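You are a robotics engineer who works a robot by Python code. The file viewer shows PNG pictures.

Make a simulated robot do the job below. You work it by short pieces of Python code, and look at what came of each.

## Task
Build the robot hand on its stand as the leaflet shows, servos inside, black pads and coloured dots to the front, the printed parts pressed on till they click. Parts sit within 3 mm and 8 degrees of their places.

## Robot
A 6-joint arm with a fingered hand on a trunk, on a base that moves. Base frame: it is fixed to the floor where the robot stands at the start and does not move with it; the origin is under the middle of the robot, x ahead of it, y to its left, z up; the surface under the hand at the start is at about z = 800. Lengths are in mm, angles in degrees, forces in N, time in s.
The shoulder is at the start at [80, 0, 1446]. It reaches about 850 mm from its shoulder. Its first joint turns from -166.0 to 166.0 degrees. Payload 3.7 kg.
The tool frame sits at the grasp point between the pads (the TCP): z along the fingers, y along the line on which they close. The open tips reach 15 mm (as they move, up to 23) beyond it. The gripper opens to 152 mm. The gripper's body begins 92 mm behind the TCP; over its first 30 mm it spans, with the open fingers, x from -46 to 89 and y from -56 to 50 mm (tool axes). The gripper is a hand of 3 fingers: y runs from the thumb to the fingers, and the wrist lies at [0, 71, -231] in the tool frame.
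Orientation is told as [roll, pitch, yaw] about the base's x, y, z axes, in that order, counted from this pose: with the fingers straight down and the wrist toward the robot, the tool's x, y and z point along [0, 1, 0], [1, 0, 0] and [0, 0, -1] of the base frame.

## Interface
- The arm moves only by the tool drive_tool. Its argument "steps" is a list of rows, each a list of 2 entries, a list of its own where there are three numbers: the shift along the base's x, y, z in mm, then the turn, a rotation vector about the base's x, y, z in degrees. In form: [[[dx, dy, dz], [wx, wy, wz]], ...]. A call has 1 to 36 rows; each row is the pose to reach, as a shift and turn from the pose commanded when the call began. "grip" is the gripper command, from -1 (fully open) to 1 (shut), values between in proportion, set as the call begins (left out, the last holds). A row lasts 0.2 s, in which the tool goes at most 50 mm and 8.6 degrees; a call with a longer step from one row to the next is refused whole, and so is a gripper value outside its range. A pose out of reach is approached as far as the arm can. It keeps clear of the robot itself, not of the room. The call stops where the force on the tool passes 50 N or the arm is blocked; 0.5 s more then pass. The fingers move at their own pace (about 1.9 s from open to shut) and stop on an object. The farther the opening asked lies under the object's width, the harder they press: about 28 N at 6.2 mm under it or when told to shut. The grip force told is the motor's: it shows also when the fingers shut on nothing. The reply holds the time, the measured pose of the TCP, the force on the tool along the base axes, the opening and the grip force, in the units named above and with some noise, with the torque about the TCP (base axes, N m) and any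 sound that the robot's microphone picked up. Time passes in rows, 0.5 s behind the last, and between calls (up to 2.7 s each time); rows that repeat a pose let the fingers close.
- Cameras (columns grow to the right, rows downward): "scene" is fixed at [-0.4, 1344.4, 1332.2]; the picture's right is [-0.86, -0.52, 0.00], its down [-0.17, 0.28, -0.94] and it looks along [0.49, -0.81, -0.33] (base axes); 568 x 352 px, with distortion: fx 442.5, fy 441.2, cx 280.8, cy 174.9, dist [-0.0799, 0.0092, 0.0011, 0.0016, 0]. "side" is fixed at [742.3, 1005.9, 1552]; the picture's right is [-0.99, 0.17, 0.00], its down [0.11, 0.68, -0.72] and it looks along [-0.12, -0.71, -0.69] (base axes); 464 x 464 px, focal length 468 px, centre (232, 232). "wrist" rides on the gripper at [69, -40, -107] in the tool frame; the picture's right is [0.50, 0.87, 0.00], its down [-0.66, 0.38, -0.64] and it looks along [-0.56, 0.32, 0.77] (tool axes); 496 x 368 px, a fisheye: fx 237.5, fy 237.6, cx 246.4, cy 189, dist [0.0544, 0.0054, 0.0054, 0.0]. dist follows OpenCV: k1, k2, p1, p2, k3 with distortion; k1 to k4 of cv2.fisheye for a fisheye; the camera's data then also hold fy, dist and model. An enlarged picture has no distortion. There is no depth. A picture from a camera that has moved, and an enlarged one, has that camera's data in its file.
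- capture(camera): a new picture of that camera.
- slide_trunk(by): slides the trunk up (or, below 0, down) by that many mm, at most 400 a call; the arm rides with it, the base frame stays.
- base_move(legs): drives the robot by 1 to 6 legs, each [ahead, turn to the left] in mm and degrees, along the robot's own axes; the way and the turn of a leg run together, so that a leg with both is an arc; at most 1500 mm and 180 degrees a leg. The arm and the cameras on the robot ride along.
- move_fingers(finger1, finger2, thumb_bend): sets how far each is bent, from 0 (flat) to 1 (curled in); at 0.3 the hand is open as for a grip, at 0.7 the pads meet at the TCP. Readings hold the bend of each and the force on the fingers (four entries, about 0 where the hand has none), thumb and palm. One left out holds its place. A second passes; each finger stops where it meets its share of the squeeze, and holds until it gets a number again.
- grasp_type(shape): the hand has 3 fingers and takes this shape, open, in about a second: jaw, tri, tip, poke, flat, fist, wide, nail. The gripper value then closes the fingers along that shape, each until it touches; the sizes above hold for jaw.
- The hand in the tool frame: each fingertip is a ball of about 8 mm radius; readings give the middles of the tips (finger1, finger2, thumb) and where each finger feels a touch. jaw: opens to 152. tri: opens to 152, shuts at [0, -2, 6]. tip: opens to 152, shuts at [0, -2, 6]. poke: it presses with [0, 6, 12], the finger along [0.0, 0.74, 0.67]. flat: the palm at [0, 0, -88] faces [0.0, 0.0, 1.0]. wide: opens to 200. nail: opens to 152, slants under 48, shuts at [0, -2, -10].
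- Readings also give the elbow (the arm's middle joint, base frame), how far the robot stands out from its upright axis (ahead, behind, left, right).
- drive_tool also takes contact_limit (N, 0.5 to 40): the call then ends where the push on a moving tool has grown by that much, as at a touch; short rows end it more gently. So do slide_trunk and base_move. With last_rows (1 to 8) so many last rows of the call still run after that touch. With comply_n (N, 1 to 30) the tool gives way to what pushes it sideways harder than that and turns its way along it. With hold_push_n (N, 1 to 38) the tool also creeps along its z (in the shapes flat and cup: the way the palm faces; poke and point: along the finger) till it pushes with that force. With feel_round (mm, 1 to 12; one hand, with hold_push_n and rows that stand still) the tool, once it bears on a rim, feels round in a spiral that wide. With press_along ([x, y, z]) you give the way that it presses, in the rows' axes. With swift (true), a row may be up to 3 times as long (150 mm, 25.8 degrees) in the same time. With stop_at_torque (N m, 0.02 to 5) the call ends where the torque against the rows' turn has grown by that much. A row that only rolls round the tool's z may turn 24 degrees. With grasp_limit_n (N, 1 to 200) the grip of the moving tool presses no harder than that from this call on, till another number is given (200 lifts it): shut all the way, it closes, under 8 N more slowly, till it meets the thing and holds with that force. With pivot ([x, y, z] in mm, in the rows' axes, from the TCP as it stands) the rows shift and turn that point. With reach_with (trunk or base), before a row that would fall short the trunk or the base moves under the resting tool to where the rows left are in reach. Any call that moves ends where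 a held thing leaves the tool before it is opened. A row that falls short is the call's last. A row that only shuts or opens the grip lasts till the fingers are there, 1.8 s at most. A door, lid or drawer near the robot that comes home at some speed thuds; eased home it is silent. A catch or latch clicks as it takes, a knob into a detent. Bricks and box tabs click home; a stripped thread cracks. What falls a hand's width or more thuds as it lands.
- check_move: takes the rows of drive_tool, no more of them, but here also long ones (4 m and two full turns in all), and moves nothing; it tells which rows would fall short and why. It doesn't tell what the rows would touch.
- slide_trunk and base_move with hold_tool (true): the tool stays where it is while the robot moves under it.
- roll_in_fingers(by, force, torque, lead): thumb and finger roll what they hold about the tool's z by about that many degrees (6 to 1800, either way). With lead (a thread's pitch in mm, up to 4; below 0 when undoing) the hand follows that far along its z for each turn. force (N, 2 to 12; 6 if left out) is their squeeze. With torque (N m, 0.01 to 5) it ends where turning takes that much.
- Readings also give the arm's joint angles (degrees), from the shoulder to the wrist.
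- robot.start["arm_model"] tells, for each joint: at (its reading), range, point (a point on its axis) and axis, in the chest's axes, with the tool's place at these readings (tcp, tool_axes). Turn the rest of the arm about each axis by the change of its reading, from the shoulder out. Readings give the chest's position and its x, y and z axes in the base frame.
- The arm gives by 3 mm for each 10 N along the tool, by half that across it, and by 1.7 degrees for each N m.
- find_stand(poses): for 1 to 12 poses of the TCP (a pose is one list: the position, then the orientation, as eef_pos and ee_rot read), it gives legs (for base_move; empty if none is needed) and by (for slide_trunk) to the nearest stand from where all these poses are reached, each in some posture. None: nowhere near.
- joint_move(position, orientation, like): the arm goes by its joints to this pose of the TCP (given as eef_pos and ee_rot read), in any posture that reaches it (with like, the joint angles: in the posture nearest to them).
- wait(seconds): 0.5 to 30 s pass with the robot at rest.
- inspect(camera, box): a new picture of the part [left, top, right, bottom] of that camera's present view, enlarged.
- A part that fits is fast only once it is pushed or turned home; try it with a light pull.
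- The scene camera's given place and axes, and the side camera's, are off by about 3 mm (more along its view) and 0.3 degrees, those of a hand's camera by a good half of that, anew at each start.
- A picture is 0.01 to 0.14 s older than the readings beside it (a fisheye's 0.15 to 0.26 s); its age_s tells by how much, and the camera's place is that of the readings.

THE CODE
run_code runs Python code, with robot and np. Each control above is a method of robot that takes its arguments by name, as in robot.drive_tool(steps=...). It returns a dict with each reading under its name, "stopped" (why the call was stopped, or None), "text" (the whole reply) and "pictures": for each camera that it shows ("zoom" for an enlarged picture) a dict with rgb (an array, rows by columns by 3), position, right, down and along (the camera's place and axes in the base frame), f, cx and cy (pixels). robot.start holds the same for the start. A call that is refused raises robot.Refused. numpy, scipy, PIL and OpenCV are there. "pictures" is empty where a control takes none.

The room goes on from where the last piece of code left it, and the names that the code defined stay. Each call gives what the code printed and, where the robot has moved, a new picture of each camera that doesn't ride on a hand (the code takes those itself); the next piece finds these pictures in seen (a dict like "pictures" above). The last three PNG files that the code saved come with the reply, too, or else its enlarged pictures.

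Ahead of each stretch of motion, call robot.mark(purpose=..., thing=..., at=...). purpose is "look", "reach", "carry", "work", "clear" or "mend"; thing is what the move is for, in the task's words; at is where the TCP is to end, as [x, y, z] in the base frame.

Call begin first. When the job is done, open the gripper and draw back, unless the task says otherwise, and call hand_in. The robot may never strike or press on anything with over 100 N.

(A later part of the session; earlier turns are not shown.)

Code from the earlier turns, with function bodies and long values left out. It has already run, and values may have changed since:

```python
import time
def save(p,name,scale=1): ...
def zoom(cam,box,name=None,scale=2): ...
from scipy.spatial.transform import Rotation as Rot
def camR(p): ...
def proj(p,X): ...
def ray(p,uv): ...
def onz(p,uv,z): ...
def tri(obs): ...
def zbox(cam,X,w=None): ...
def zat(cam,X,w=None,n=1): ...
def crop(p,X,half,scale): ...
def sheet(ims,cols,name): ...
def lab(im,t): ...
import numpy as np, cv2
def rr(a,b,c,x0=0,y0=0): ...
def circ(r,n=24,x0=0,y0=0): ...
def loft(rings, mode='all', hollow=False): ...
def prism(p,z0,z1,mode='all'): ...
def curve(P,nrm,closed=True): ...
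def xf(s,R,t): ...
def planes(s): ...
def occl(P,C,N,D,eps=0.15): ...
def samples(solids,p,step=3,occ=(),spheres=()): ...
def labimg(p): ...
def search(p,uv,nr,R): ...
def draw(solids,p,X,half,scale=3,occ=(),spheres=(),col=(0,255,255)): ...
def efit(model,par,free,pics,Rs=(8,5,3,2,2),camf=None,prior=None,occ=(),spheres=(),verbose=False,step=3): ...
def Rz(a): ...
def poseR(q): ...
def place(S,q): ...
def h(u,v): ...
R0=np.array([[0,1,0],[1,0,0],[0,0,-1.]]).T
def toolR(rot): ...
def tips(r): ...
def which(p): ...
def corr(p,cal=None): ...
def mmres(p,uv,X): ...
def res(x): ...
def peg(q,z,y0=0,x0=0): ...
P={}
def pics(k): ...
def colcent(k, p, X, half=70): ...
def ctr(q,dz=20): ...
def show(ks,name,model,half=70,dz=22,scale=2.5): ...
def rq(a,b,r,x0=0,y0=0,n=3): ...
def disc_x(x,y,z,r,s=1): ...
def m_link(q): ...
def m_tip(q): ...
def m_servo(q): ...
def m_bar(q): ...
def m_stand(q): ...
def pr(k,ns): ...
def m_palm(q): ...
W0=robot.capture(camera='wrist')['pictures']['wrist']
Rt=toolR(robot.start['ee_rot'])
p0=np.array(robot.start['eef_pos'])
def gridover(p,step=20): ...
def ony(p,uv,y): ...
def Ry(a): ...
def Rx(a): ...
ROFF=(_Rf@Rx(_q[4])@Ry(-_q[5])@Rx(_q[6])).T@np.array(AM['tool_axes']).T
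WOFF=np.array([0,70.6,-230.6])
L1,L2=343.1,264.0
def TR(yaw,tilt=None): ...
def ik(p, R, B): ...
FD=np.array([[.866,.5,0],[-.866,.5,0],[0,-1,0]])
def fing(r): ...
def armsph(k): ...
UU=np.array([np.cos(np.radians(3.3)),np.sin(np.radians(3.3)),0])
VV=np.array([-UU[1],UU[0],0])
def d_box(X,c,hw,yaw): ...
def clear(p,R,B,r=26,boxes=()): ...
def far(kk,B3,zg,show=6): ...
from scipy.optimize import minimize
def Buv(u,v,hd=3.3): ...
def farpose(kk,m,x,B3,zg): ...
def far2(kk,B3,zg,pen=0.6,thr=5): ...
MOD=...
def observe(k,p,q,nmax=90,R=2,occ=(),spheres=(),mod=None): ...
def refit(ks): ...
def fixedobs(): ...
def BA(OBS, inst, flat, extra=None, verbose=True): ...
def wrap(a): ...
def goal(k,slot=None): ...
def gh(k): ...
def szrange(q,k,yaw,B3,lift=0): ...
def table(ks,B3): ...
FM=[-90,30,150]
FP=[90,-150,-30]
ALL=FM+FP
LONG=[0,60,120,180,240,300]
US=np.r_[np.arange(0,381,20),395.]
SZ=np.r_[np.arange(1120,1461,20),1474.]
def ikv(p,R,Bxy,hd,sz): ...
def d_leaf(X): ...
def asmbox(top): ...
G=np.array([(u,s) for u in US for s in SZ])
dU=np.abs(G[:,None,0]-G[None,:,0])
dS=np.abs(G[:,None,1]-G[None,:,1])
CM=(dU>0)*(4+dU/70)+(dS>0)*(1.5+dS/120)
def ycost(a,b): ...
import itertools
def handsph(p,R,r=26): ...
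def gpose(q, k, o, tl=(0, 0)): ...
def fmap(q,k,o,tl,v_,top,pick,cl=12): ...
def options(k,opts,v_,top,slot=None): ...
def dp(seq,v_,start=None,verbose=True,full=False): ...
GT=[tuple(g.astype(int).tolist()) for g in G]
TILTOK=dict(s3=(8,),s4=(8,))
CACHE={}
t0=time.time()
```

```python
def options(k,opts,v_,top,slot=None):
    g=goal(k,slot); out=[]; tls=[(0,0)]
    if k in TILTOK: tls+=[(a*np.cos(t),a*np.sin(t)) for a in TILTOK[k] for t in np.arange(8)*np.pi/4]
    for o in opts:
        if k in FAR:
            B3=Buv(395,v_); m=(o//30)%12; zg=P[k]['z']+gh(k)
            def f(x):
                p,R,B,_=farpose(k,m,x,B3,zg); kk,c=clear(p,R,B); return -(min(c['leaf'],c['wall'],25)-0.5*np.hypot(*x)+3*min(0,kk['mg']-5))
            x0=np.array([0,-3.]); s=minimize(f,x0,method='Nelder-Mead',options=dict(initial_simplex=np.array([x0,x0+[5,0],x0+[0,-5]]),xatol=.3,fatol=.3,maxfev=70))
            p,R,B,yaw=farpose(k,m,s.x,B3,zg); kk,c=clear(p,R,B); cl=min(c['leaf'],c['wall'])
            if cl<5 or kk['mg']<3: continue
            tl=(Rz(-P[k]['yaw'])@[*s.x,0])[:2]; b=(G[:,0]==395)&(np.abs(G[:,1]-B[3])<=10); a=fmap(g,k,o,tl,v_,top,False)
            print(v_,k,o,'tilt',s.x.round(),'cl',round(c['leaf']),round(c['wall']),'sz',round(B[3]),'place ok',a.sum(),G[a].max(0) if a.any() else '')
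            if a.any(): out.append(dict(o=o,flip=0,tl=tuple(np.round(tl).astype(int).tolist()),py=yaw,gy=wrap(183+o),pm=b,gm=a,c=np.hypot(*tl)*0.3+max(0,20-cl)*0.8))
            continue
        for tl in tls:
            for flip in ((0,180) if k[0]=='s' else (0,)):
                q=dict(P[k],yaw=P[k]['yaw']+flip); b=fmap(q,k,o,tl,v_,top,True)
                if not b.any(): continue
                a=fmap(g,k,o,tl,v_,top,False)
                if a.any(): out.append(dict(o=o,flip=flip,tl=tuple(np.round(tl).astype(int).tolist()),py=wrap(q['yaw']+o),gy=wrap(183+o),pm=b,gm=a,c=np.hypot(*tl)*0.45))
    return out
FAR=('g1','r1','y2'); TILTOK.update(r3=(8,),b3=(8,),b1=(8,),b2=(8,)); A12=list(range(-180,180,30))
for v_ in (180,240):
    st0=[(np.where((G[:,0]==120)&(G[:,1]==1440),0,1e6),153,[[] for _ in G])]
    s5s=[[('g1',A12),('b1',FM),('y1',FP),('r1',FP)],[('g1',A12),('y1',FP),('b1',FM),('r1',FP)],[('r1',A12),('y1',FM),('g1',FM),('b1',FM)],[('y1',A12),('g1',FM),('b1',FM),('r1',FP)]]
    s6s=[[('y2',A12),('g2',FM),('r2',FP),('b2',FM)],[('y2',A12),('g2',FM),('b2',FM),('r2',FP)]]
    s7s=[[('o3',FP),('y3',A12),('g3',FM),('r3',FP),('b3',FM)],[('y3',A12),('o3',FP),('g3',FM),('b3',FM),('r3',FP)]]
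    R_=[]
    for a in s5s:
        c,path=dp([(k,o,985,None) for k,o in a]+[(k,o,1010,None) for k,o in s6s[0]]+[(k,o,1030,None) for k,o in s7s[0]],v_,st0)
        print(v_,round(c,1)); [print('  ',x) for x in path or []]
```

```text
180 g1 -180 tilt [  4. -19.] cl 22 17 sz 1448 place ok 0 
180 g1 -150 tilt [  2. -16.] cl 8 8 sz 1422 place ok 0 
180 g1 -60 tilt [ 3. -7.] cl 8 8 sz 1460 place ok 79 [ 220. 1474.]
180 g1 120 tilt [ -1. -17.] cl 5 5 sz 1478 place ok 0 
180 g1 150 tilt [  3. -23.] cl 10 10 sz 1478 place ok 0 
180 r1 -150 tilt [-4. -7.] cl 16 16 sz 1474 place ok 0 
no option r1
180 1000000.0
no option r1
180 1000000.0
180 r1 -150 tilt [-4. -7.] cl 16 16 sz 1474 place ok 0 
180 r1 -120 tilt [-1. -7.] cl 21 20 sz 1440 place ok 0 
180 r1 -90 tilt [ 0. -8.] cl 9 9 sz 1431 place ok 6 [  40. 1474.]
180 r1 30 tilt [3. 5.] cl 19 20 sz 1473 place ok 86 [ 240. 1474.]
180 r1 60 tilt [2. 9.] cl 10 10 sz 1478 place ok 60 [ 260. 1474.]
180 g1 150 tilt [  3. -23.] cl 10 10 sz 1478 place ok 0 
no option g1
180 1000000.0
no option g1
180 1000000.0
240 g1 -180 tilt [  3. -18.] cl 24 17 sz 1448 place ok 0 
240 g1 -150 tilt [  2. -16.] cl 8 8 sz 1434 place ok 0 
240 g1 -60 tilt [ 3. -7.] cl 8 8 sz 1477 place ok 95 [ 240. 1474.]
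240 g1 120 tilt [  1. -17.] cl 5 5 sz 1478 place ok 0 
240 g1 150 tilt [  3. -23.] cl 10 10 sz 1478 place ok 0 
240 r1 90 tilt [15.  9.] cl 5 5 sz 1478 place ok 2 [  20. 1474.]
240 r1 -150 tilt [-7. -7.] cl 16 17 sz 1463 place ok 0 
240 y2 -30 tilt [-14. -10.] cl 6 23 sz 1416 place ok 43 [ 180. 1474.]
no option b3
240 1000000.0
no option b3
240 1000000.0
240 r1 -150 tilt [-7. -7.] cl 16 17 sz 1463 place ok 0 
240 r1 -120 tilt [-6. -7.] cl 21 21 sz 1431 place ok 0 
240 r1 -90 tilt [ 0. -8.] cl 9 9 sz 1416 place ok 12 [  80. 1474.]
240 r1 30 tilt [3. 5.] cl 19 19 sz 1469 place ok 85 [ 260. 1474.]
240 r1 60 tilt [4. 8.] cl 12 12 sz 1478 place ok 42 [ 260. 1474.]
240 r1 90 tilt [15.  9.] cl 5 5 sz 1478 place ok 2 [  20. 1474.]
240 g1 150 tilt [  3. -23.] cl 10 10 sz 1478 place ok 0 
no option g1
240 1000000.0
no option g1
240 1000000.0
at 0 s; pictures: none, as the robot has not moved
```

```python
US=np.r_[np.arange(-120,381,20),395.]
G=np.array([(u,s) for u in US for s in SZ]); dU=np.abs(G[:,None,0]-G[None,:,0]); dS=np.abs(G[:,None,1]-G[None,:,1])
CM=(dU>0)*(4+dU/70)+(dS>0)*(1.5+dS/120); GT=[tuple(g.astype(int).tolist()) for g in G]; CACHE={}
TILTOK.update(b3=(7,14),r3=(7,))
for v_ in (200,245):
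    st0=[(np.where((G[:,0]==120)&(G[:,1]==1440),0,1e6),153,[[] for _ in G])]
    for a in s5s:
        c,path=dp([(k,o,985,None) for k,o in a],v_,st0)
        print(v_,round(c,1)); [print('  ',x) for x in path or []]
    st0=[(np.zeros(len(G)),153,[[] for _ in G])]
    for a in s6s:
        c,path=dp([(k,o,1010,None) for k,o in a],v_,st0)
        print(v_,round(c,1)); [print('  ',x) for x in path or []]
    for a in s7s:
        c,path=dp([(k,o,1030,None) for k,o in a],v_,st0)
        print(v_,round(c,1)); [print('  ',x) for x in path or []]
```

```text
200 g1 -180 tilt [  4. -19.] cl 22 17 sz 1451 place ok 0 
200 g1 -150 tilt [  2. -16.] cl 8 8 sz 1427 place ok 0 
200 g1 -60 tilt [ 4. -7.] cl 9 9 sz 1471 place ok 170 [ 240. 1474.]
200 g1 120 tilt [ -0. -17.] cl 5 5 sz 1478 place ok 5 [ -40. 1474.]
200 g1 150 tilt [  2. -23.] cl 10 10 sz 1478 place ok 0 
200 r1 -150 tilt [-6. -7.] cl 17 17 sz 1474 place ok 0 
no option r1
200 1000000.0
no option r1
200 1000000.0
200 r1 -150 tilt [-6. -7.] cl 17 17 sz 1474 place ok 0 
200 r1 -120 tilt [-3. -7.] cl 21 21 sz 1438 place ok 0 
200 r1 -90 tilt [ 0. -8.] cl 9 9 sz 1427 place ok 26 [  40. 1474.]
200 r1 30 tilt [3. 5.] cl 19 20 sz 1473 place ok 176 [ 240. 1474.]
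200 r1 60 tilt [3. 9.] cl 11 11 sz 1478 place ok 122 [ 260. 1474.]
200 g1 150 tilt [  2. -23.] cl 10 10 sz 1478 place ok 0 
no option g1
200 1000000.0
no option g1
200 1000000.0
200 y2 -30 tilt [-12. -10.] cl 8 23 sz 1427 place ok 121 [ 300. 1474.]
200 y2 0 tilt [ -7. -11.] cl 8 15 sz 1405 place ok 0 
200 y2 30 tilt [ -0. -10.] cl 5 5 sz 1391 place ok 133 [ 280. 1474.]
200 y2 120 tilt [4. 2.] cl 7 18 sz 1437 place ok 0 
200 y2 150 tilt [5. 6.] cl 6 10 sz 1457 place ok 0 
200 61.8
   ('y2', None, 30, 0, (3, -9), 7, (395, 1400), -147, (60, 1400))
   ('g2', None, -90, 0, (0, 0), -93, (60, 1420), 93, (60, 1474))
   ('r2', None, -30, 0, (0, 0), 125, (60, 1474), 153, (60, 1474))
   ('b2', None, 30, 0, (0, 0), -52, (320, 1300), -147, (320, 1474))
200 67.9
   ('y2', None, 30, 0, (3, -9), 7, (395, 1400), -147, (60, 1400))
   ('g2', None, -90, 0, (0, 0), -93, (60, 1420), 93, (60, 1474))
   ('b2', None, 30, 0, (0, 0), -52, (320, 1300), -147, (-100, 1300))
   ('r2', None, 90, 0, (0, 0), -115, (-100, 1300), -87, (-100, 1300))
200 77.3
   ('o3', None, 90, 0, (0, 0), 159, (20, 1420), -87, (20, 1420))
   ('y3', None, -60, 0, (0, 0), -60, (20, 1400), 123, (20, 1400))
   ('g3', None, -90, 0, (0, 0), 127, (20, 1360), 93, (20, 1474))
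   ('r3', None, -30, 0, (0, -7), 142, (320, 1340), 153, (240, 1460))
   ('b3', None, -90, 0, (10, -10), -151, (320, 1360), 93, (-60, 1360))
200 71.1
   ('y3', None, -60, 0, (0, 0), -60, (100, 1474), 123, (100, 1474))
   ('o3', None, 90, 0, (0, 0), 159, (100, 1474), -87, (100, 1474))
   ('g3', None, 30, 0, (0, 0), -113, (100, 1474), -147, (100, 1474))
   ('b3', None, -90, 0, (10, -10), -151, (320, 1340), 93, (-60, 1340))
   ('r3', None, -30, 0, (0, -7), 142, (320, 1340), 153, (240, 1460))
245 g1 -180 tilt [  3. -18.] cl 24 17 sz 1448 place ok 0 
245 g1 -150 tilt [  2. -16.] cl 8 8 sz 1435 place ok 1 [ -60. 1460.]
245 g1 -60 tilt [ 2. -7.] cl 8 8 sz 1477 place ok 189 [ 240. 1474.]
245 g1 120 tilt [  1. -17.] cl 5 5 sz 1478 place ok 1 [ -40. 1474.]
245 g1 150 tilt [  3. -23.] cl 11 10 sz 1478 place ok 0 
245 r1 90 tilt [15.  9.] cl 6 5 sz 1478 place ok 2 [  20. 1474.]
245 r1 -150 tilt [-6. -7.] cl 16 16 sz 1459 place ok 0 
245 84.8
   ('g1', None, -60, 0, (-4, 7), 110, (395, 1474), 123, (220, 1474))
   ('b1', None, -90, 0, (0, 0), 171, (220, 1320), 93, (220, 1474))
   ('y1', None, -30, 0, (0, 0), -34, (220, 1474), 153, (220, 1474))
   ('r1', None, 90, 0, (12, -13), 169, (395, 1474), -87, (20, 1474))
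245 85.8
   ('g1', None, -60, 0, (-4, 7), 110, (395, 1474), 123, (220, 1474))
   ('y1', None, -30, 0, (0, 0), -34, (220, 1474), 153, (220, 1474))
   ('b1', None, -90, 0, (0, 0), 171, (220, 1320), 93, (220, 1474))
   ('r1', None, 90, 0, (12, -13), 169, (395, 1474), -87, (20, 1474))
245 r1 -150 tilt [-6. -7.] cl 16 16 sz 1459 place ok 0 
245 r1 -120 tilt [-7. -7.] cl 21 21 sz 1430 place ok 4 [ -20. 1474.]
245 r1 -90 tilt [ 0. -8.] cl 9 9 sz 1414 place ok 39 [ 100. 1474.]
245 r1 30 tilt [4. 5.] cl 19 19 sz 1468 place ok 176 [ 260. 1474.]
245 r1 60 tilt [5. 8.] cl 12 12 sz 1478 place ok 97 [ 220. 1474.]
245 r1 90 tilt [15.  9.] cl 6 5 sz 1478 place ok 2 [  20. 1474.]
245 g1 150 tilt [  3. -23.] cl 11 10 sz 1478 place ok 0 
no option g1
245 1000000.0
no option g1
245 1000000.0
245 y2 -30 tilt [-14. -10.] cl 5 24 sz 1414 place ok 101 [ 160. 1474.]
245 69.0
   ('y2', None, -30, 0, (-9, -15), -53, (395, 1420), 153, (160, 1474))
   ('g2', None, -90, 0, (0, 0), -93, (160, 1474), 93, (160, 1474))
   ('r2', None, -30, 0, (0, 0), 125, (160, 1474), 153, (160, 1474))
   ('b2', None, 30, 0, (0, 0), -52, (260, 1220), -147, (260, 1474))
245 70.7
   ('y2', None, -30, 0, (-9, -15), -53, (395, 1420), 153, (160, 1474))
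   ('g2', None, -90, 0, (0, 0), -93, (160, 1474), 93, (160, 1474))
   ('b2', None, -90, 0, (0, 0), -172, (160, 1140), 93, (160, 1460))
   ('r2', None, -30, 0, (0, 0), 125, (160, 1460), 153, (160, 1460))
245 68.2
   ('o3', None, 90, 0, (0, 0), 159, (60, 1474), -87, (60, 1474))
   ('y3', None, -60, 0, (0, 0), -60, (60, 1440), 123, (60, 1440))
   ('g3', None, -90, 0, (0, 0), 127, (60, 1440), 93, (60, 1474))
   ('r3', None, -30, 0, (0, -7), 142, (240, 1200), 153, (240, 1460))
   ('b3', None, -90, 0, (10, -10), -151, (395, 1460), 93, (80, 1460))
245 67.7
   ('y3', None, -60, 0, (0, 0), -60, (40, 1440), 123, (40, 1440))
   ('o3', None, 90, 0, (0, 0), 159, (40, 1460), -87, (40, 1460))
   ('g3', None, 30, 0, (0, 0), -113, (40, 1460), -147, (40, 1460))
   ('b3', None, -90, 0, (10, -10), -151, (395, 1460), 93, (80, 1460))
   ('r3', None, -30, 0, (0, -7), 142, (240, 1200), 153, (240, 1460))
at 0 s; pictures: none, as the robot has not moved
```

```python
src3=r'''
ST=dict(robot.start); LOG=[]
def upd(r,quiet=False):
    global ST
    ST=dict(r); LOG.append({k:v for k,v in r.items() if k!='pictures'})
    if not quiet:
        known={'stopped','text','time','eef_pos','ee_rot','force','ft_torque','gripper_width','gripper_force','shape','bend','finger forces','fingertips','joint angles','elbow','trunk travel left (down, up)','robot x, y, heading','stands out','chest position','chest axes','pictures'}
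        print(f"t={r['time']} pos={r['eef_pos']} rot={r['ee_rot']} F={r['force']} T={r['ft_torque']} w={r['gripper_width']} gf={r['gripper_force']} stop={r['stopped']}",{k:r[k] for k in r if k not in known})
    return r
def cur(): return np.array(ST['eef_pos'],float),toolR(ST['ee_rot'])
def base():
    c=ST['chest position']; b=ST['robot x, y, heading']; return ((c[0]+b[0])/2,(c[1]+b[1])/2,b[2],c[2])
def yt(R,ref=None):
    # yaw and lean (rotvec) of a tool rotation
    zt=-R[:,2]; ax=np.cross([0,0,1.],zt); s=np.linalg.norm(ax); tl=ax/max(s,1e-12)*np.degrees(np.arctan2(s,zt[2]))
    M=Rot.from_rotvec(-np.radians(tl)).as_matrix()@R@R0.T; y=np.degrees(np.arctan2(M[1,0],M[0,0]))
    if ref is not None: y=ref+wrap(y-ref)
    return y,tl[:2]
def vec(p,R,B=None):
    B=B or base(); k=ik(p,R,B); az=B[2]-k['j'][0]; y,tl=yt(R,az)
    if abs(y-az)>120 and (y-az)*k['j'][5]>0: y-=360*np.sign(y-az)
    return np.r_[p,y,tl]
def pR(v): return v[:3],TR(v[3],v[4:6])
def path(V,vmax=42,wmax=8.0,blend=35,vend=None):
    V=[np.array(v,float) for v in V]; Pn=[V[0]]
    for i in range(1,len(V)-1):
        a,b,c=V[i-1:i+2]; la,lc=np.linalg.norm((a-b)[:3])+1e-6,np.linalg.norm((c-b)[:3])+1e-6
        s=b+(a-b)*min(.5,blend/la); e=b+(c-b)*min(.5,blend/lc)
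        Pn+=list(np.linspace(Pn[-1],s,40)[1:])+[(1-t)**2*s+2*t*(1-t)*b+t*t*e for t in np.linspace(0,1,21)[1:]]
    Pn+=list(np.linspace(Pn[-1],V[-1],60)[1:]); Pn=np.array(Pn); Rs=Rot.from_matrix([pR(v)[1] for v in Pn])
    dl=np.linalg.norm(np.diff(Pn[:,:3],axis=0),axis=1); da=np.degrees((Rs[1:]*Rs[:-1].inv()).magnitude())
    s=np.r_[0,np.cumsum(np.maximum(np.maximum(dl/vmax,da/wmax),1e-9))]; T=s[-1]
    n=max(1,int(np.ceil(T+(1.9 if T>2 else T*0.9)))); w=np.ones(n); 
    for i,f in enumerate((.2,.5,.85)):
        if i<n: w[n-1-i]=min(w[n-1-i],f)
    w[0]=min(w[0],.55)
    while (w/w.sum()*T).max()>1.02: w=np.insert(w,len(w)//2,1.0)
    ss=np.cumsum(w)/w.sum()*T
    return np.stack([np.interp(ss,s,Pn[:,j]) for j in range(6)],1)
def torows(Q,ref):
    p0,R0_=ref; return [[(v[:3]-p0).round(3).tolist(),np.degrees(Rot.from_matrix(pR(v)[1]@R0_.T).as_rotvec()).round(3).tolist()] for v in Q]
PLACED=[]; HELD=None
def boxes(skip=()):
    o=[]
    for k,q in P.items():
        if k in skip: continue
        if k=='stand': hw=np.array([32,32,27.]); c=[0,0,27]
        elif k=='palm': hw=np.array([17,55,32.]); c=[0,0,32]; o.append(('ledge',(np.array([q['x'],q['y'],q['z']])+Rz(q['yaw'])@[0,-70,33],np.array([12,19,16.]),q['yaw'])))
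        elif k=='bar': hw=np.array([17,55,16.]); c=[0,0,16]
        elif k[0]=='s': hw=np.array([11.5,6,14.5]); c=[0,0,14.5]
        else: H=q['h']+(0 if k[1]=='3' else 8); hw=np.array([9,9,H/2]); c=[0,0,H/2]
        o.append((k,(np.array([q['x'],q['y'],q['z']])+c,hw,q['yaw'])))
    return o
def verify(Q,B=None,r=26,skip=(),held=None,quiet=False):
    B=B or base(); bx=boxes(skip); worst={}; mg=(1e9,); pj=None; dj=0
    for i,v in enumerate(Q):
        p,R=pR(v); k,o=clear(p,R,B,r,bx)
        if held is not None:
            S=np.array(held,float); X=S[:,:3]@R.T+p
            o['h_leaf']=(d_leaf(X)-S[:,3]).min(); o['h_wall']=(1003-X@UU-S[:,3]).min()
            for n,b in bx: o['h_'+n]=(d_box(X,*b)-S[:,3]).min()
        for n,d in o.items():
            if d<worst.get(n,(1e9,))[0]: worst[n]=(round(float(d)),i)
        if k['mg']<mg[0]: mg=(round(float(k['mg']),1),i,k['j'].round().tolist())
        if pj is not None: dj=max(dj,np.abs(k['j']-pj).max())
        pj=k['j']
    if not quiet: print(len(Q),'rows; joint margin',mg,'max dj',round(dj),'near:',{n:d for n,d in sorted(worst.items(),key=lambda t:t[1]) if d[0]<30})
    return mg[0],worst
CMD=None
def ref(): return CMD if CMD is not None else cur()
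def drive(Q,quiet=False,**kw):
    global CMD
    for i in range(0,len(Q),36):
        r=upd(robot.drive_tool(steps=torows(Q[i:i+36],ref()),**kw),quiet)
        if r['stopped'] or 'short' in r['text']: CMD=None; print('TEXT:',r['text'][:420].replace('\n',' | ')); return r
        CMD=pR(np.array(Q[i:i+36][-1]))
    return r
def here(): return vec(*ref())
def up(v,dz): return np.array(v,float)+[0,0,dz,0,0,0]
def chk(Q): return robot.check_move(steps=torows(Q[:36],ref()))['text'].split('\nfingertips')[0]
def gripv(r): return float(np.clip(1-2*(2*(r-8))/152,-1,1))
def trunk(by,**kw):
    global CMD
    r=upd(robot.slide_trunk(by=float(by),**kw)); CMD=None; return r
def bmove(legs,**kw):
    global CMD
    r=upd(robot.base_move(legs=[[float(a),float(b)] for a,b in legs],**kw)); CMD=None; print('base',np.round(base(),1),'uv',np.round([np.array(base()[:2])@UU[:2],np.array(base()[:2])@VV[:2]])); return r
def moved(v,Bfrom,Bto):
    # the pose v (held by the arm at stand Bfrom) after the robot has gone to Bto
    R=Rz(Bto[2]-Bfrom[2]); p=R@(v[:3]-[Bfrom[0],Bfrom[1],Bfrom[3]])+[Bto[0],Bto[1],Bto[3]]
    return np.r_[p,v[3]+Bto[2]-Bfrom[2],(R@[*v[4:6],0])[:2]]
'''
exec(src3); open('lib3.py','w').write(src3)
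BA_=(*Buv(220,240),1446)
# palm: single finger (finger2) on the front face, TCP 8.3 mm toward the back face's pair
def gpose(q,k,o,tl=(0,0),off=(0,0),hh=None):
    Rp=poseR(q); R=Rp@TR(o,tl); p=np.array([q['x'],q['y'],q['z']])+Rp@[off[0],off[1],gh(k) if hh is None else hh]-R[:,2]*10; return p,R
gp=vec(*gpose(P['palm'],'palm',60,off=(-8.3,0),hh=50),BA_); print(gp)
pre=up(gp,75); v1=moved(pre,BA_,base()); print(v1)
Q=path([here(),v1]); verify(Q,r=60); print(chk(Q))
verify(path([pre,gp]),BA_,r=45)
d=np.array(BA_[:2])-np.array(base()[:2]); a=np.degrees(np.arctan2(d[1],d[0])); legs=[[0,a],[np.linalg.norm(d),0],[0,3.3-a]]; print(legs)
B0=base()
for Bq in [(0,0,t,1446) for t in (25,50)]+[(*(d*t),a,1446) for t in (.5,1)]+[(*d,t,1446) for t in (35,20,10,3.3)]:
    verify([moved(v1,B0,Bq)],Bq,r=45)
```

```text
[ 628.04  527.85  860.43 -103.95    0.     -0.  ]
[ 437.73  250.83  935.33 -107.25    0.      0.  ]
16 rows; joint margin (-7.4, 2, [-4.0, 41.0, 45.0, 17.0, -122.0, 27.0]) max dj 11 near: {}
would fall short: row 1, 2, 3, 4, 5, 6, 7, 8, 9, 10, 11, 12, 13, 14 (row 1: joint 5 at its end (1 is at the shoulder); short by 5.0 mm and 2.0 degrees; another posture of the arm reaches the last pose; with reach_with the robot looks for a place from which the rows are in reach)
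4 rows; joint margin (37.3, 0, [-29.0, 15.0, 88.0, 28.0, -73.0, 135.0]) max dj 6 near: {'palm': (6, 3), 'ledge': (14, 3)}
[[0, np.float64(50.83731012526646)], [np.float64(325.3552652359735), 0], [0, np.float64(-47.537310125266465)]]
1 rows; joint margin (35.3, 0, [-29.0, 15.0, 91.0, 27.0, -77.0, 137.0]) max dj 0 near: {}
1 rows; joint margin (35.3, 0, [-29.0, 15.0, 91.0, 27.0, -77.0, 137.0]) max dj 0 near: {}
1 rows; joint margin (35.3, 0, [-29.0, 15.0, 91.0, 27.0, -77.0, 137.0]) max dj 0 near: {}
1 rows; joint margin (35.3, 0, [-29.0, 15.0, 91.0, 27.0, -77.0, 137.0]) max dj 0 near: {}
1 rows; joint margin (35.3, 0, [-29.0, 15.0, 91.0, 27.0, -77.0, 137.0]) max dj 0 near: {}
1 rows; joint margin (35.3, 0, [-29.0, 15.0, 91.0, 27.0, -77.0, 137.0]) max dj 0 near: {}
1 rows; joint margin (35.3, 0, [-29.0, 15.0, 91.0, 27.0, -77.0, 137.0]) max dj 0 near: {}
1 rows; joint margin (35.3, 0, [-29.0, 15.0, 91.0, 27.0, -77.0, 137.0]) max dj 0 near: {}
at 0 s; pictures: scene, side
```

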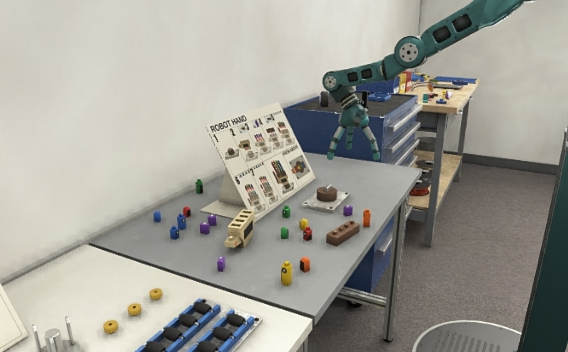

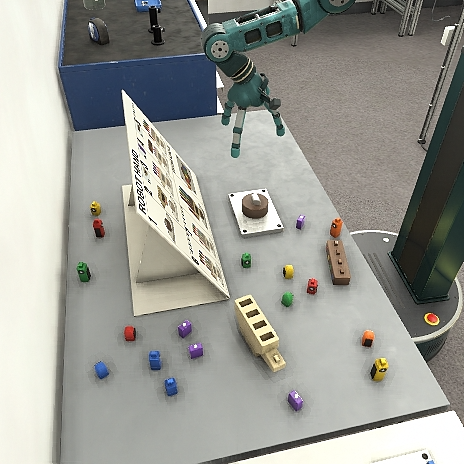

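```python
src4=r'''
from scipy.ndimage import gaussian_filter1d
def lean(v,a,B):
    p,R=pR(v); k=ik(p,R,B); az=np.radians(B[2]-k['j'][0]); R2=Rot.from_rotvec(np.radians(a)*np.array([np.sin(az),-np.cos(az),0])).as_matrix()@R
    y,tl=yt(R2,v[3]); return np.r_[p,y,tl]
def path(V,vmax=42,wmax=8.0,blend=35,B=None,relax=True):
    V=[np.array(v,float) for v in V]; Pn=[V[0]]
    for i in range(1,len(V)-1):
        a,b,c=V[i-1:i+2]; la,lc=np.linalg.norm((a-b)[:3])+1e-6,np.linalg.norm((c-b)[:3])+1e-6
        s=b+(a-b)*min(.5,blend/la); e=b+(c-b)*min(.5,blend/lc)
        Pn+=list(np.linspace(Pn[-1],s,40)[1:])+[(1-t)**2*s+2*t*(1-t)*b+t*t*e for t in np.linspace(0,1,21)[1:]]
    Pn+=list(np.linspace(Pn[-1],V[-1],60)[1:]); Pn=np.array(Pn)
    def arc(Pn):
        Rs=Rot.from_matrix([pR(v)[1] for v in Pn]); dl=np.linalg.norm(np.diff(Pn[:,:3],axis=0),axis=1); da=np.degrees((Rs[1:]*Rs[:-1].inv()).magnitude())
        return np.r_[0,np.cumsum(np.maximum(np.maximum(dl/vmax,da/wmax),1e-9))]
    s=arc(Pn)
    if relax and s[-1]>3:
        B=B or base(); ss=np.linspace(0,s[-1],int(s[-1]*4)); U=np.stack([np.interp(ss,s,Pn[:,j]) for j in range(6)],1); lam=np.zeros(len(U))
        lim=min(-111,*[ik(*pR(U[i]),B)['j'][4] for i in (-1,)])
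        for i,v in enumerate(U):
            while lam[i]<45 and ik(*pR(lean(v,lam[i],B)),B)['j'][4]<lim: lam[i]+=2
        if lam.max()>0:
            lam=np.max(lam[None]-3.0*np.abs(ss[:,None]-ss[None]),1).clip(0); lam=gaussian_filter1d(lam,3,mode='nearest')*1.1
            lam=np.minimum(lam,6*np.minimum(ss,ss[-1]-ss)); Pn=np.array([lean(v,a,B) for v,a in zip(U,lam)]); s=arc(Pn); print('lean up to',lam.max().round())
    T=s[-1]; n=max(1,int(np.ceil(T+(1.9 if T>2 else T*0.9))))
    while True:
        w=np.ones(n)
        for i,f in enumerate((.2,.5,.85)):
            if i<n: w[n-1-i]=min(w[n-1-i],f)
        w[0]=min(w[0],.55)
        if (w/w.sum()*T).max()<=1.02: break
        n+=1
    ss=np.cumsum(w)/w.sum()*T
    return np.stack([np.interp(ss,s,Pn[:,j]) for j in range(6)],1)
'''
exec(src4); open('lib4.py','w').write(src4)
Q=path([here(),v1]); m,_=verify(Q,r=60); t=chk(Q); print(t)
if t.startswith('every'):
    robot.mark(purpose='reach',thing='palm',at=gp[:3].round().tolist())
    drive(Q,grip=gripv(50))
    print(ST['text'])
    W1=robot.capture(camera='wrist')['pictures']['wrist']; save(W1,'a.png',2); print(W1['position'])
```

```text
lean up to 28.0
18 rows; joint margin (-8.6, 1, [-2.0, 36.0, 56.0, 9.0, -124.0, 14.0]) max dj 16 near: {}
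would fall short: row 1, 2, 3, 4, 5, 6, 7, 8, 9, 10, 11, 12, 13, 14, 15, 16, 17, 18 (row 1: joint 5 at its end (1 is at the shoulder); short by 8.0 mm and 4.0 degrees; another posture of the arm reaches the last pose; with reach_with the robot looks for a place from which the rows are in reach)
at 0 s; pictures: scene, side
```

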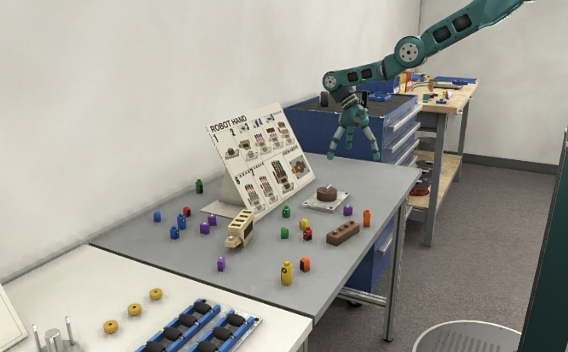

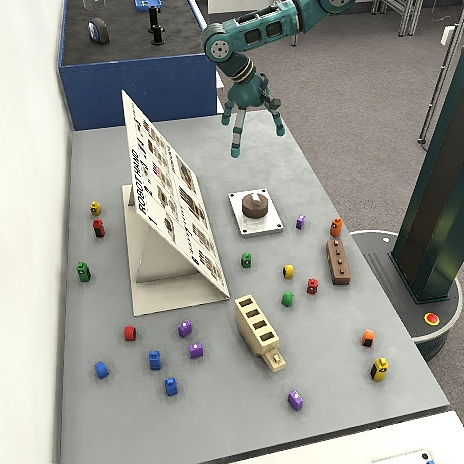

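```python
src4=r'''
def fk(j,B):
    Rb=Rz(B[2]); S=np.array([B[0],B[1],B[3]])+Rb@[79.9,0,0]; A=Rb@Rz(-j[0]); a=np.radians(j[1]-84.1); b=a+np.radians(j[2]-13.55)
    W=S+A@[L1*np.cos(a)+L2*np.cos(b),0,L1*np.sin(a)+L2*np.sin(b)]; R=A@Ry(-(j[1]+j[2]-90))@Rx(j[3])@Ry(-j[4])@Rx(j[5])@ROFF
    return W-R@WOFF,R
def arcl(Pn,vmax,wmax):
    Rs=Rot.from_matrix([pR(v)[1] for v in Pn]); dl=np.linalg.norm(np.diff(Pn[:,:3],axis=0),axis=1); da=np.degrees((Rs[1:]*Rs[:-1].inv()).magnitude())
    return np.r_[0,np.cumsum(np.maximum(np.maximum(dl/vmax,da/wmax),1e-9))]
def path(V,modes=None,vmax=44,wmax=8.2,blend=30,B=None):
    # modes per leg: 'L' straight line, 'J' by the joints
    B=B or base(); V=[np.array(v,float) for v in V]; modes=modes or 'L'*(len(V)-1); segs=[]
    for a,b,m in zip(V,V[1:],modes):
        if m=='L': segs.append(np.linspace(a,b,50))
        else:
            ja,jb=ik(*pR(a),B)['j'],ik(*pR(b),B)['j']; o=[]; y=a[3]
            for j in np.linspace(ja,jb,70):
                p,R=fk(j,B); y,tl=yt(R,y); o.append(np.r_[p,y,tl])
            o=np.array(o); assert abs(o[-1,3]-b[3])<2,('yaw wrap',o[-1,3],b[3]); o+=np.linspace(a-o[0],b-o[-1],70); segs.append(o)
    Pn=[]; prev=None
    for i,sg in enumerate(segs):
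        s=arcl(sg,1,1/5); L=s[-1]; b0=min(blend,L*.5) if i>0 else 0; b1=min(blend,L*.5) if i<len(segs)-1 else 0
        ss=np.linspace(b0,L-b1,60); U=np.stack([np.interp(ss,s,sg[:,j]) for j in range(6)],1)
        if prev is not None: Pn+=[(1-t)**2*prev+2*t*(1-t)*sg[0]+t*t*U[0] for t in np.linspace(0,1,21)[1:-1]]
        Pn+=list(U); prev=U[-1]
    Pn=np.array(Pn); s=arcl(Pn,vmax,wmax); T=s[-1]; n=max(1,int(np.ceil(T+(1.9 if T>2 else T*0.9))))
    while True:
        w=np.ones(n)
        for i,f in enumerate((.2,.5,.85)):
            if i<n: w[n-1-i]=min(w[n-1-i],f)
        w[0]=min(w[0],.55)
        if (w/w.sum()*T).max()<=1.02: break
        n+=1
    ss=np.cumsum(w)/w.sum()*T
    return np.stack([np.interp(ss,s,Pn[:,j]) for j in range(6)],1)
'''
exec(src4); open('lib4.py','w').write(src4)
Q=path([here(),v1],'J'); print(Q.round()); m,_=verify(Q,r=60); t=chk(Q); print(t)
if t.startswith('every'):
    robot.mark(purpose='reach',thing='palm',at=gp[:3].round().tolist())
    drive(Q,grip=gripv(50))
    print(ST['text'])
    W1=robot.capture(camera='wrist')['pictures']['wrist']; save(W1,'a.png',2); print(W1['position'])
```

```text
[[ 546.   16.  919.   -3.   -2.   -2.]
 [ 557.   24.  914.   -9.   -6.   -6.]
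 [ 565.   34.  910.  -15.   -9.  -10.]
 [ 571.   44.  908.  -22.  -12.  -12.]
 [ 573.   55.  907.  -30.  -15.  -14.]
 [ 572.   68.  906.  -37.  -17.  -15.]
 [ 568.   82.  907.  -45.  -19.  -16.]
 [ 561.   97.  907.  -54.  -20.  -15.]
 [ 551.  114.  908.  -62.  -20.  -14.]
 [ 539.  132.  910.  -70.  -19.  -13.]
 [ 524.  151.  911.  -77.  -18.  -11.]
 [ 508.  172.  914.  -85.  -15.   -9.]
 [ 490.  193.  918.  -92.  -12.   -6.]
 [ 470.  215.  923.  -98.   -8.   -4.]
 [ 453.  235.  929. -103.   -4.   -2.]
 [ 442.  246.  933. -106.   -1.   -1.]
 [ 438.  251.  935. -107.    0.    0.]]
17 rows; joint margin (1.3, 0, [-2.0, 49.0, 27.0, 2.0, -114.0, 6.0]) max dj 9 near: {'stand': (10, 7)}
every row is in reach
t=3.8 pos=[434.7, 253.0, 935.2] rot=[0.4, 0.1, -107.4] F=[0.4, -0.7, -0.7] T=[-0.04, 0.02, 0.02] w=83.2 gf=0.1 stop=None {"joints allow a turn about the tool's z of": [30.0, -70.0]}
time: 3.8
eef_pos: [434.7, 253.0, 935.2]
ee_rot: [0.4, 0.1, -107.4]
force: [0.4, -0.7, -0.7]
ft_torque: [-0.04, 0.02, 0.02]
gripper_width: 83.2
gripper_force: 0.1
shape: jaw
bend: [0.48, 0.48, 0.48]
finger forces: [0.1, 0.0, 0.0, 0.0, 0.0, 0.1]
fingertips: [[43.2, 25.3, 5.2], [-42.5, 25.5, 7.0], [-0.2, -50.2, 6.0]]
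joint angles: [-29.0, 14.8, 0.0, 91.9, 27.0, -76.8, 137.2]
elbow: [186.8, 57.1, 1123.1]
joints allow a turn about the tool's z of: [30.0, -70.0]
trunk travel left (down, up): [-806.0, 34.0]
robot x, y, heading: [1.1, 0.5, 0.0]
stands out: [542.0, 268.0, 334.0, 304.0]
chest position: [-0.6, -0.5, 1445.9]
chest axes: [[1.0, 0.0, 0.0001], [0.0, 1.0, 0.0], [-0.0001, 0.0, 1.0]]
[ 512.9  270.9 1043.9]
at 4 s; pictures: scene, side, a.png
```

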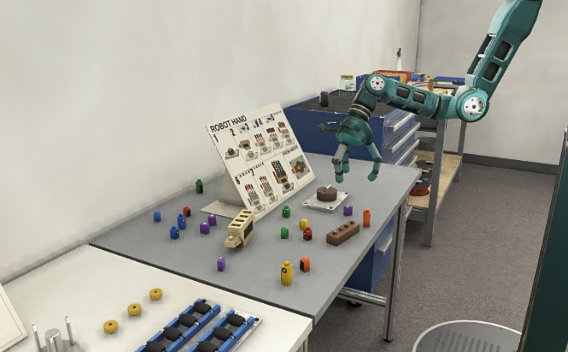

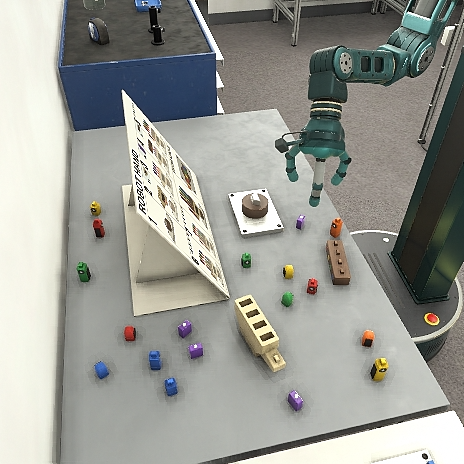

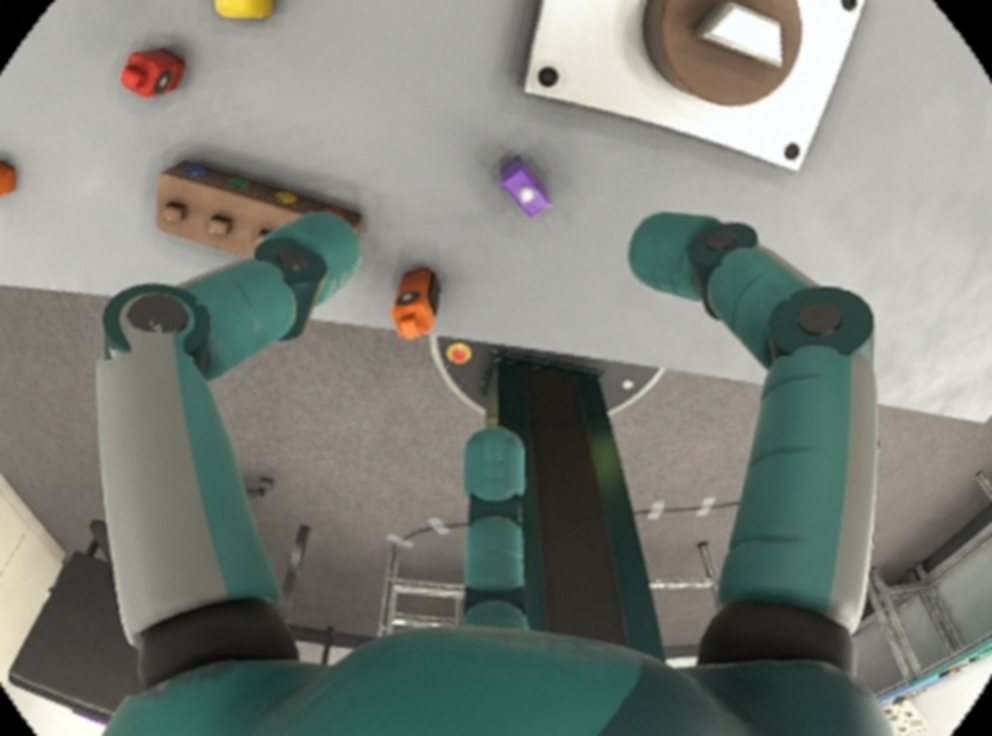

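```python
def wz(X,half=32,W=None):
    W=W or robot.capture(camera='wrist')['pictures']['wrist']; u,v=proj(W,X)[0]
    b=[int(max(0,u-half*1.33)),int(max(0,v-half)),int(min(496,u+half*1.33)),int(min(368,v+half))]
    return robot.inspect(camera='wrist',box=b)['pictures']['zoom']
def fing(r):
    t=(r-18)/66
    return np.array([[36,-100],[48+21.5*t,-44-5*t],[17+64*t,-17],[r,6]])
def fingsph(r_=None,pad=1.0):
    r_=r_ or ST; p=np.array(r_['eef_pos']); R=toolR(r_['ee_rot']); out=[]
    for d,t in zip(FD,np.array(r_['fingertips'])):
        F=fing(t@d); F[3,0]+=2.3; F[2,0]+=2.3; F[3,1]+=1.6
        for i in range(3):
            for s in np.linspace(0,1,8)[(i>0):]:
                a=F[i]*(1-s)+F[i+1]*s; out.append((p+R@(d*a[0]+[0,0,a[1]]),(14 if i<2 else 11.3)+pad))
    out+=[(p+R@[0,0,-122],48),(p+R@[0,25,-175],36),(p+R@[0,70,-230],38)]
    return out
ims=[]; NEW=[]
for k,hf,dz in (('stand',60,30),('s1',30,13),('o1',32,22),('bar',55,12),('r2',28,15)):
    z=wz(ctr(P[k],dz),hf,W1); print(k,z['position'],z['f'],z['rgb'].shape); NEW.append((k,z))
    c=corr(z); ims.append(draw(MOD[k](P[k]),c,ctr(P[k],dz),200,1.2,spheres=fingsph()))
sheet(ims,3,'a.png')
```

```text
stand [ 512.9  270.9 1043.9] 430.9 (496, 496, 3)
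s1 [ 512.9  270.9 1043.9] 1347.5 (496, 496, 3)
o1 [ 512.9  270.9 1043.9] 1314.4 (496, 496, 3)
bar [ 512.9  270.9 1043.9] 553.6 (496, 496, 3)
r2 [ 512.9  270.9 1043.9] 698.2 (496, 496, 3)
at 4 s; pictures: a.png
```

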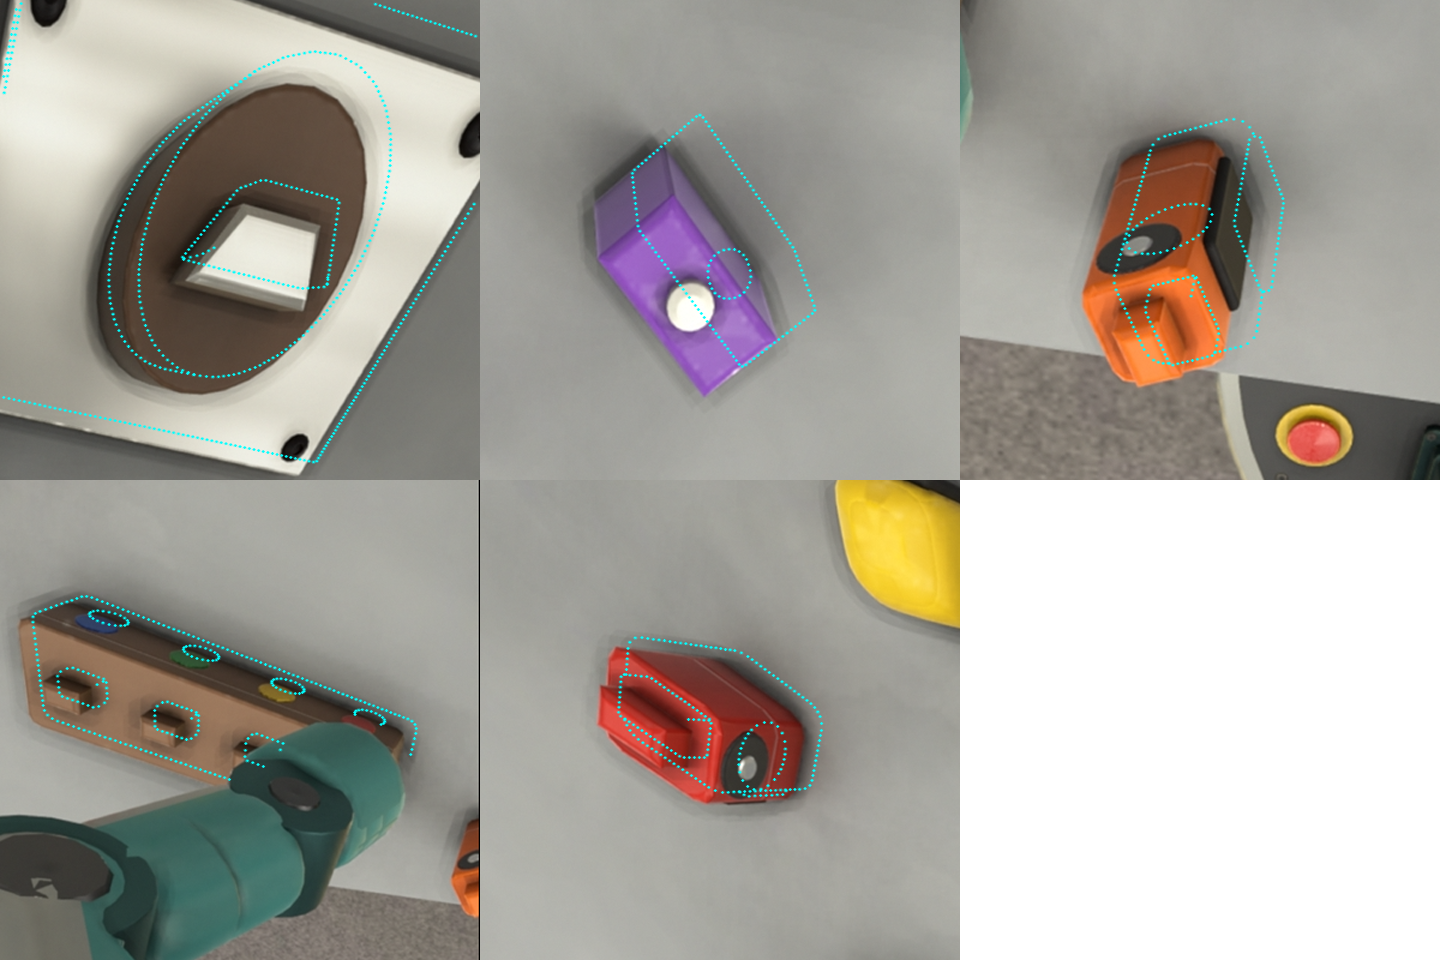

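```python
upd(robot.wait(seconds=0.5)); print(ST['fingertips'],ST['joint angles'])
W1=robot.capture(camera='wrist')['pictures']['wrist']; print(W1['position'],W1['age_s'])
ims=[]; NEW=[]
for k,hf,dz in (('stand',60,30),('s1',30,13),('o1',32,22),('bar',55,12),('r2',28,15)):
    z=wz(ctr(P[k],dz),hf,W1); NEW.append((k,z))
    c=corr(z); ims.append(draw(MOD[k](P[k]),c,ctr(P[k],dz),200,1.2,spheres=fingsph()))
sheet(ims,3,'a.png')
T1=tips(ST); H1={c:zat(c,T1.mean(0)+[0,0,10],n=2) for c in ('scene','side')}; ST1=ST
ims=[]
for c in H1:
    for t in T1:
        q=crop(corr(H1[c]),t,50,4); im=q['rgb'].copy(); d=t-T1.mean(0); t2=t+d/np.linalg.norm(d)*2.15+[0,0,1.6]; u=proj(q,t2)[0]; cv2.circle(im,tuple(u.round().astype(int)),int(11*q['f']/np.linalg.norm(t-q['position'])),(255,0,0),1); ims.append(im)
sheet(ims,3,'b.png')
```

```text
t=4.3 pos=[434.9, 252.7, 934.9] rot=[0.3, 0.0, -107.3] F=[0.0, 0.9, -0.1] T=[0.03, -0.02, -0.02] w=83.2 gf=0.1 stop=None {'mean force': [-0.04, -0.16, -0.07]}
[[43.2, 25.3, 5.2], [-42.5, 25.5, 7.0], [-0.2, -50.2, 6.0]] [-28.9, 14.9, 0.0, 91.8, 27.0, -76.9, 137.0]
[ 513.5  270.1 1043.4] 0.235
at 4 s; pictures: scene, side, a.png, b.png
```

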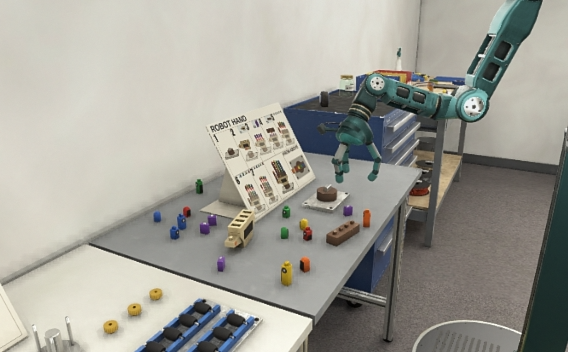

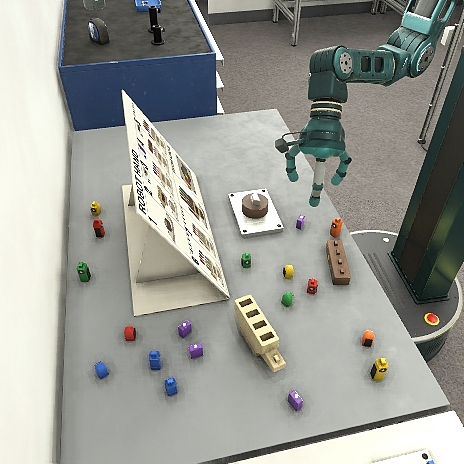

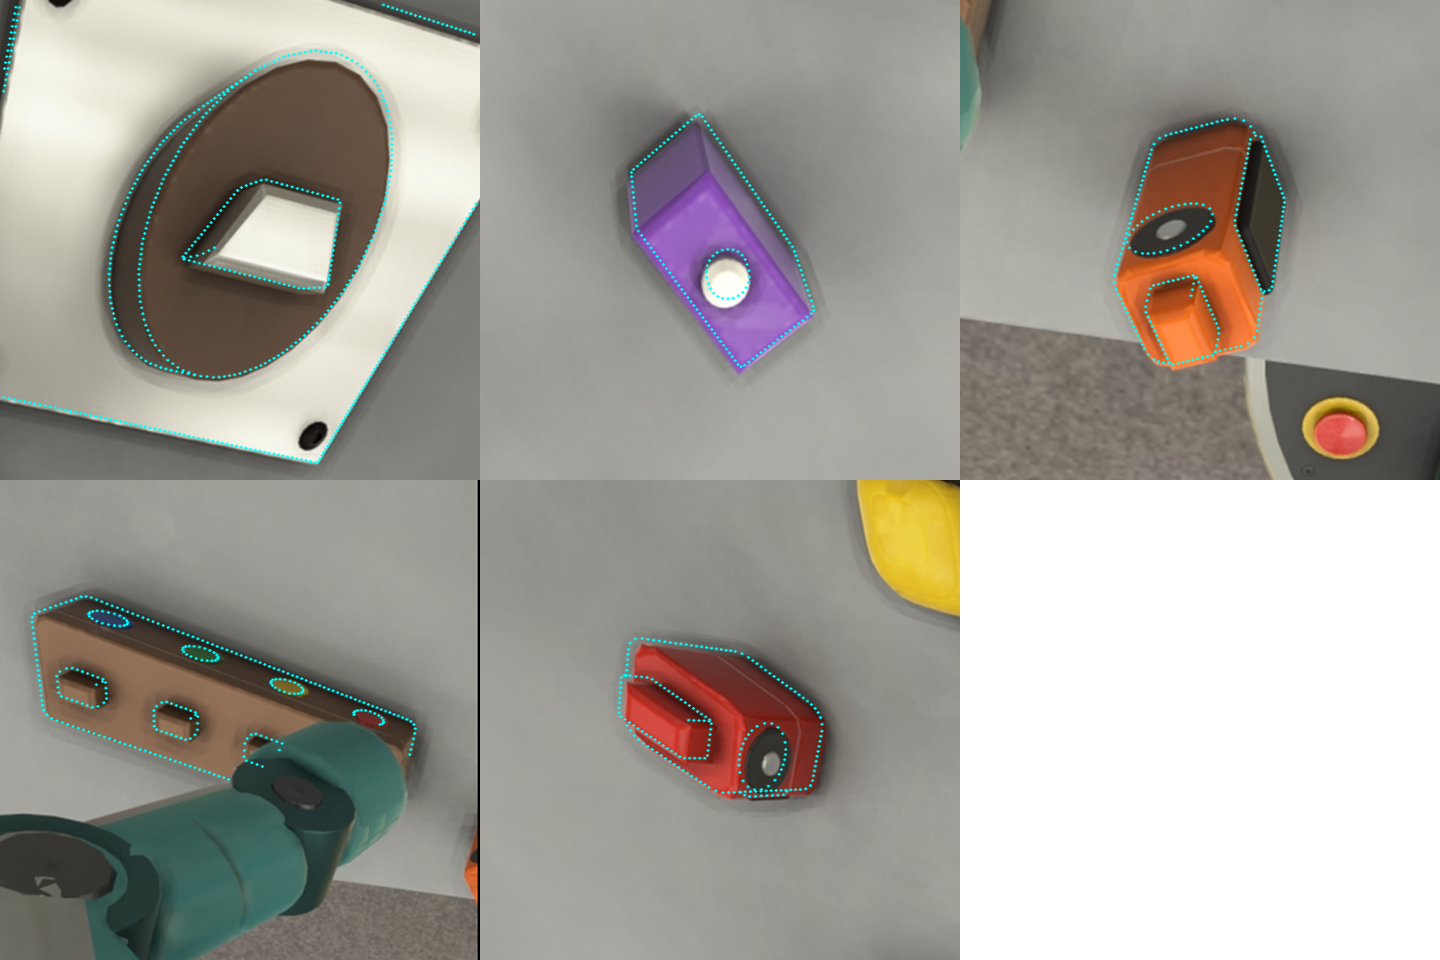

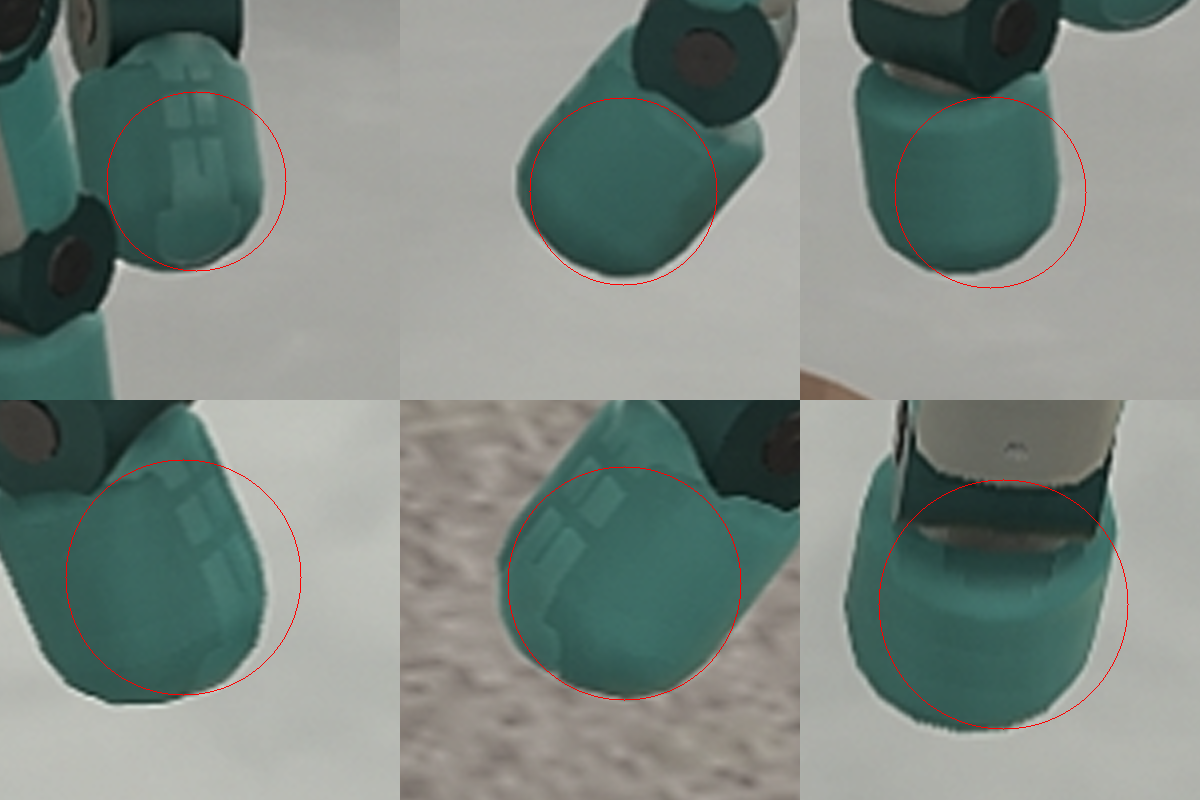

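```python
def nomcam(p):
    # wrist picture expressed in the tool frame with the nominal mount
    q=dict(p); q['position']=np.array([69,-40,-107.]); q['right'],q['down'],q['along']=RCT; return q
RCT=camR(W0)@Rt; print(RCT, camR(W1)@toolR(ST['ee_rot']), (W0['position']-p0)@Rt)
FZ=[wz(t,34,W1) for t in T1]
ims=[]
for z,t in zip(FZ,np.array(ST['fingertips'])):
    c=nomcam(z); im=z['rgb'].copy(); d=t-c['position']; e1=np.cross(d,[0,0,1.]); e1/=np.linalg.norm(e1); e2=np.cross(d,e1); e2/=np.linalg.norm(e2)
    for rad,col in((8,(255,255,0)),(11,(255,0,0))):
        for a in np.linspace(0,6.28,50): cv2.circle(im,tuple(proj(c,t+rad*(e1*np.cos(a)+e2*np.sin(a)))[0].round().astype(int)),1,col,-1)
    ims.append(im)
sheet(ims,3,'a.png')
Hs={c:corr(zat(c,T1.mean(0)+[0,0,45],w=(70 if c=='side' else 100))) for c in ('scene','side')}
save(Hs['side'],'b.png',2); save(Hs['scene'],'c.png',2)
```

```text
[[ 0.5   0.87  0.  ]
 [-0.66  0.38 -0.64]
 [-0.56  0.32  0.76]] [[ 0.5   0.87  0.  ]
 [-0.66  0.38 -0.64]
 [-0.56  0.32  0.76]] [  69.27  -40.18 -106.9 ]
at 4 s; pictures: a.png, b.png, c.png
```

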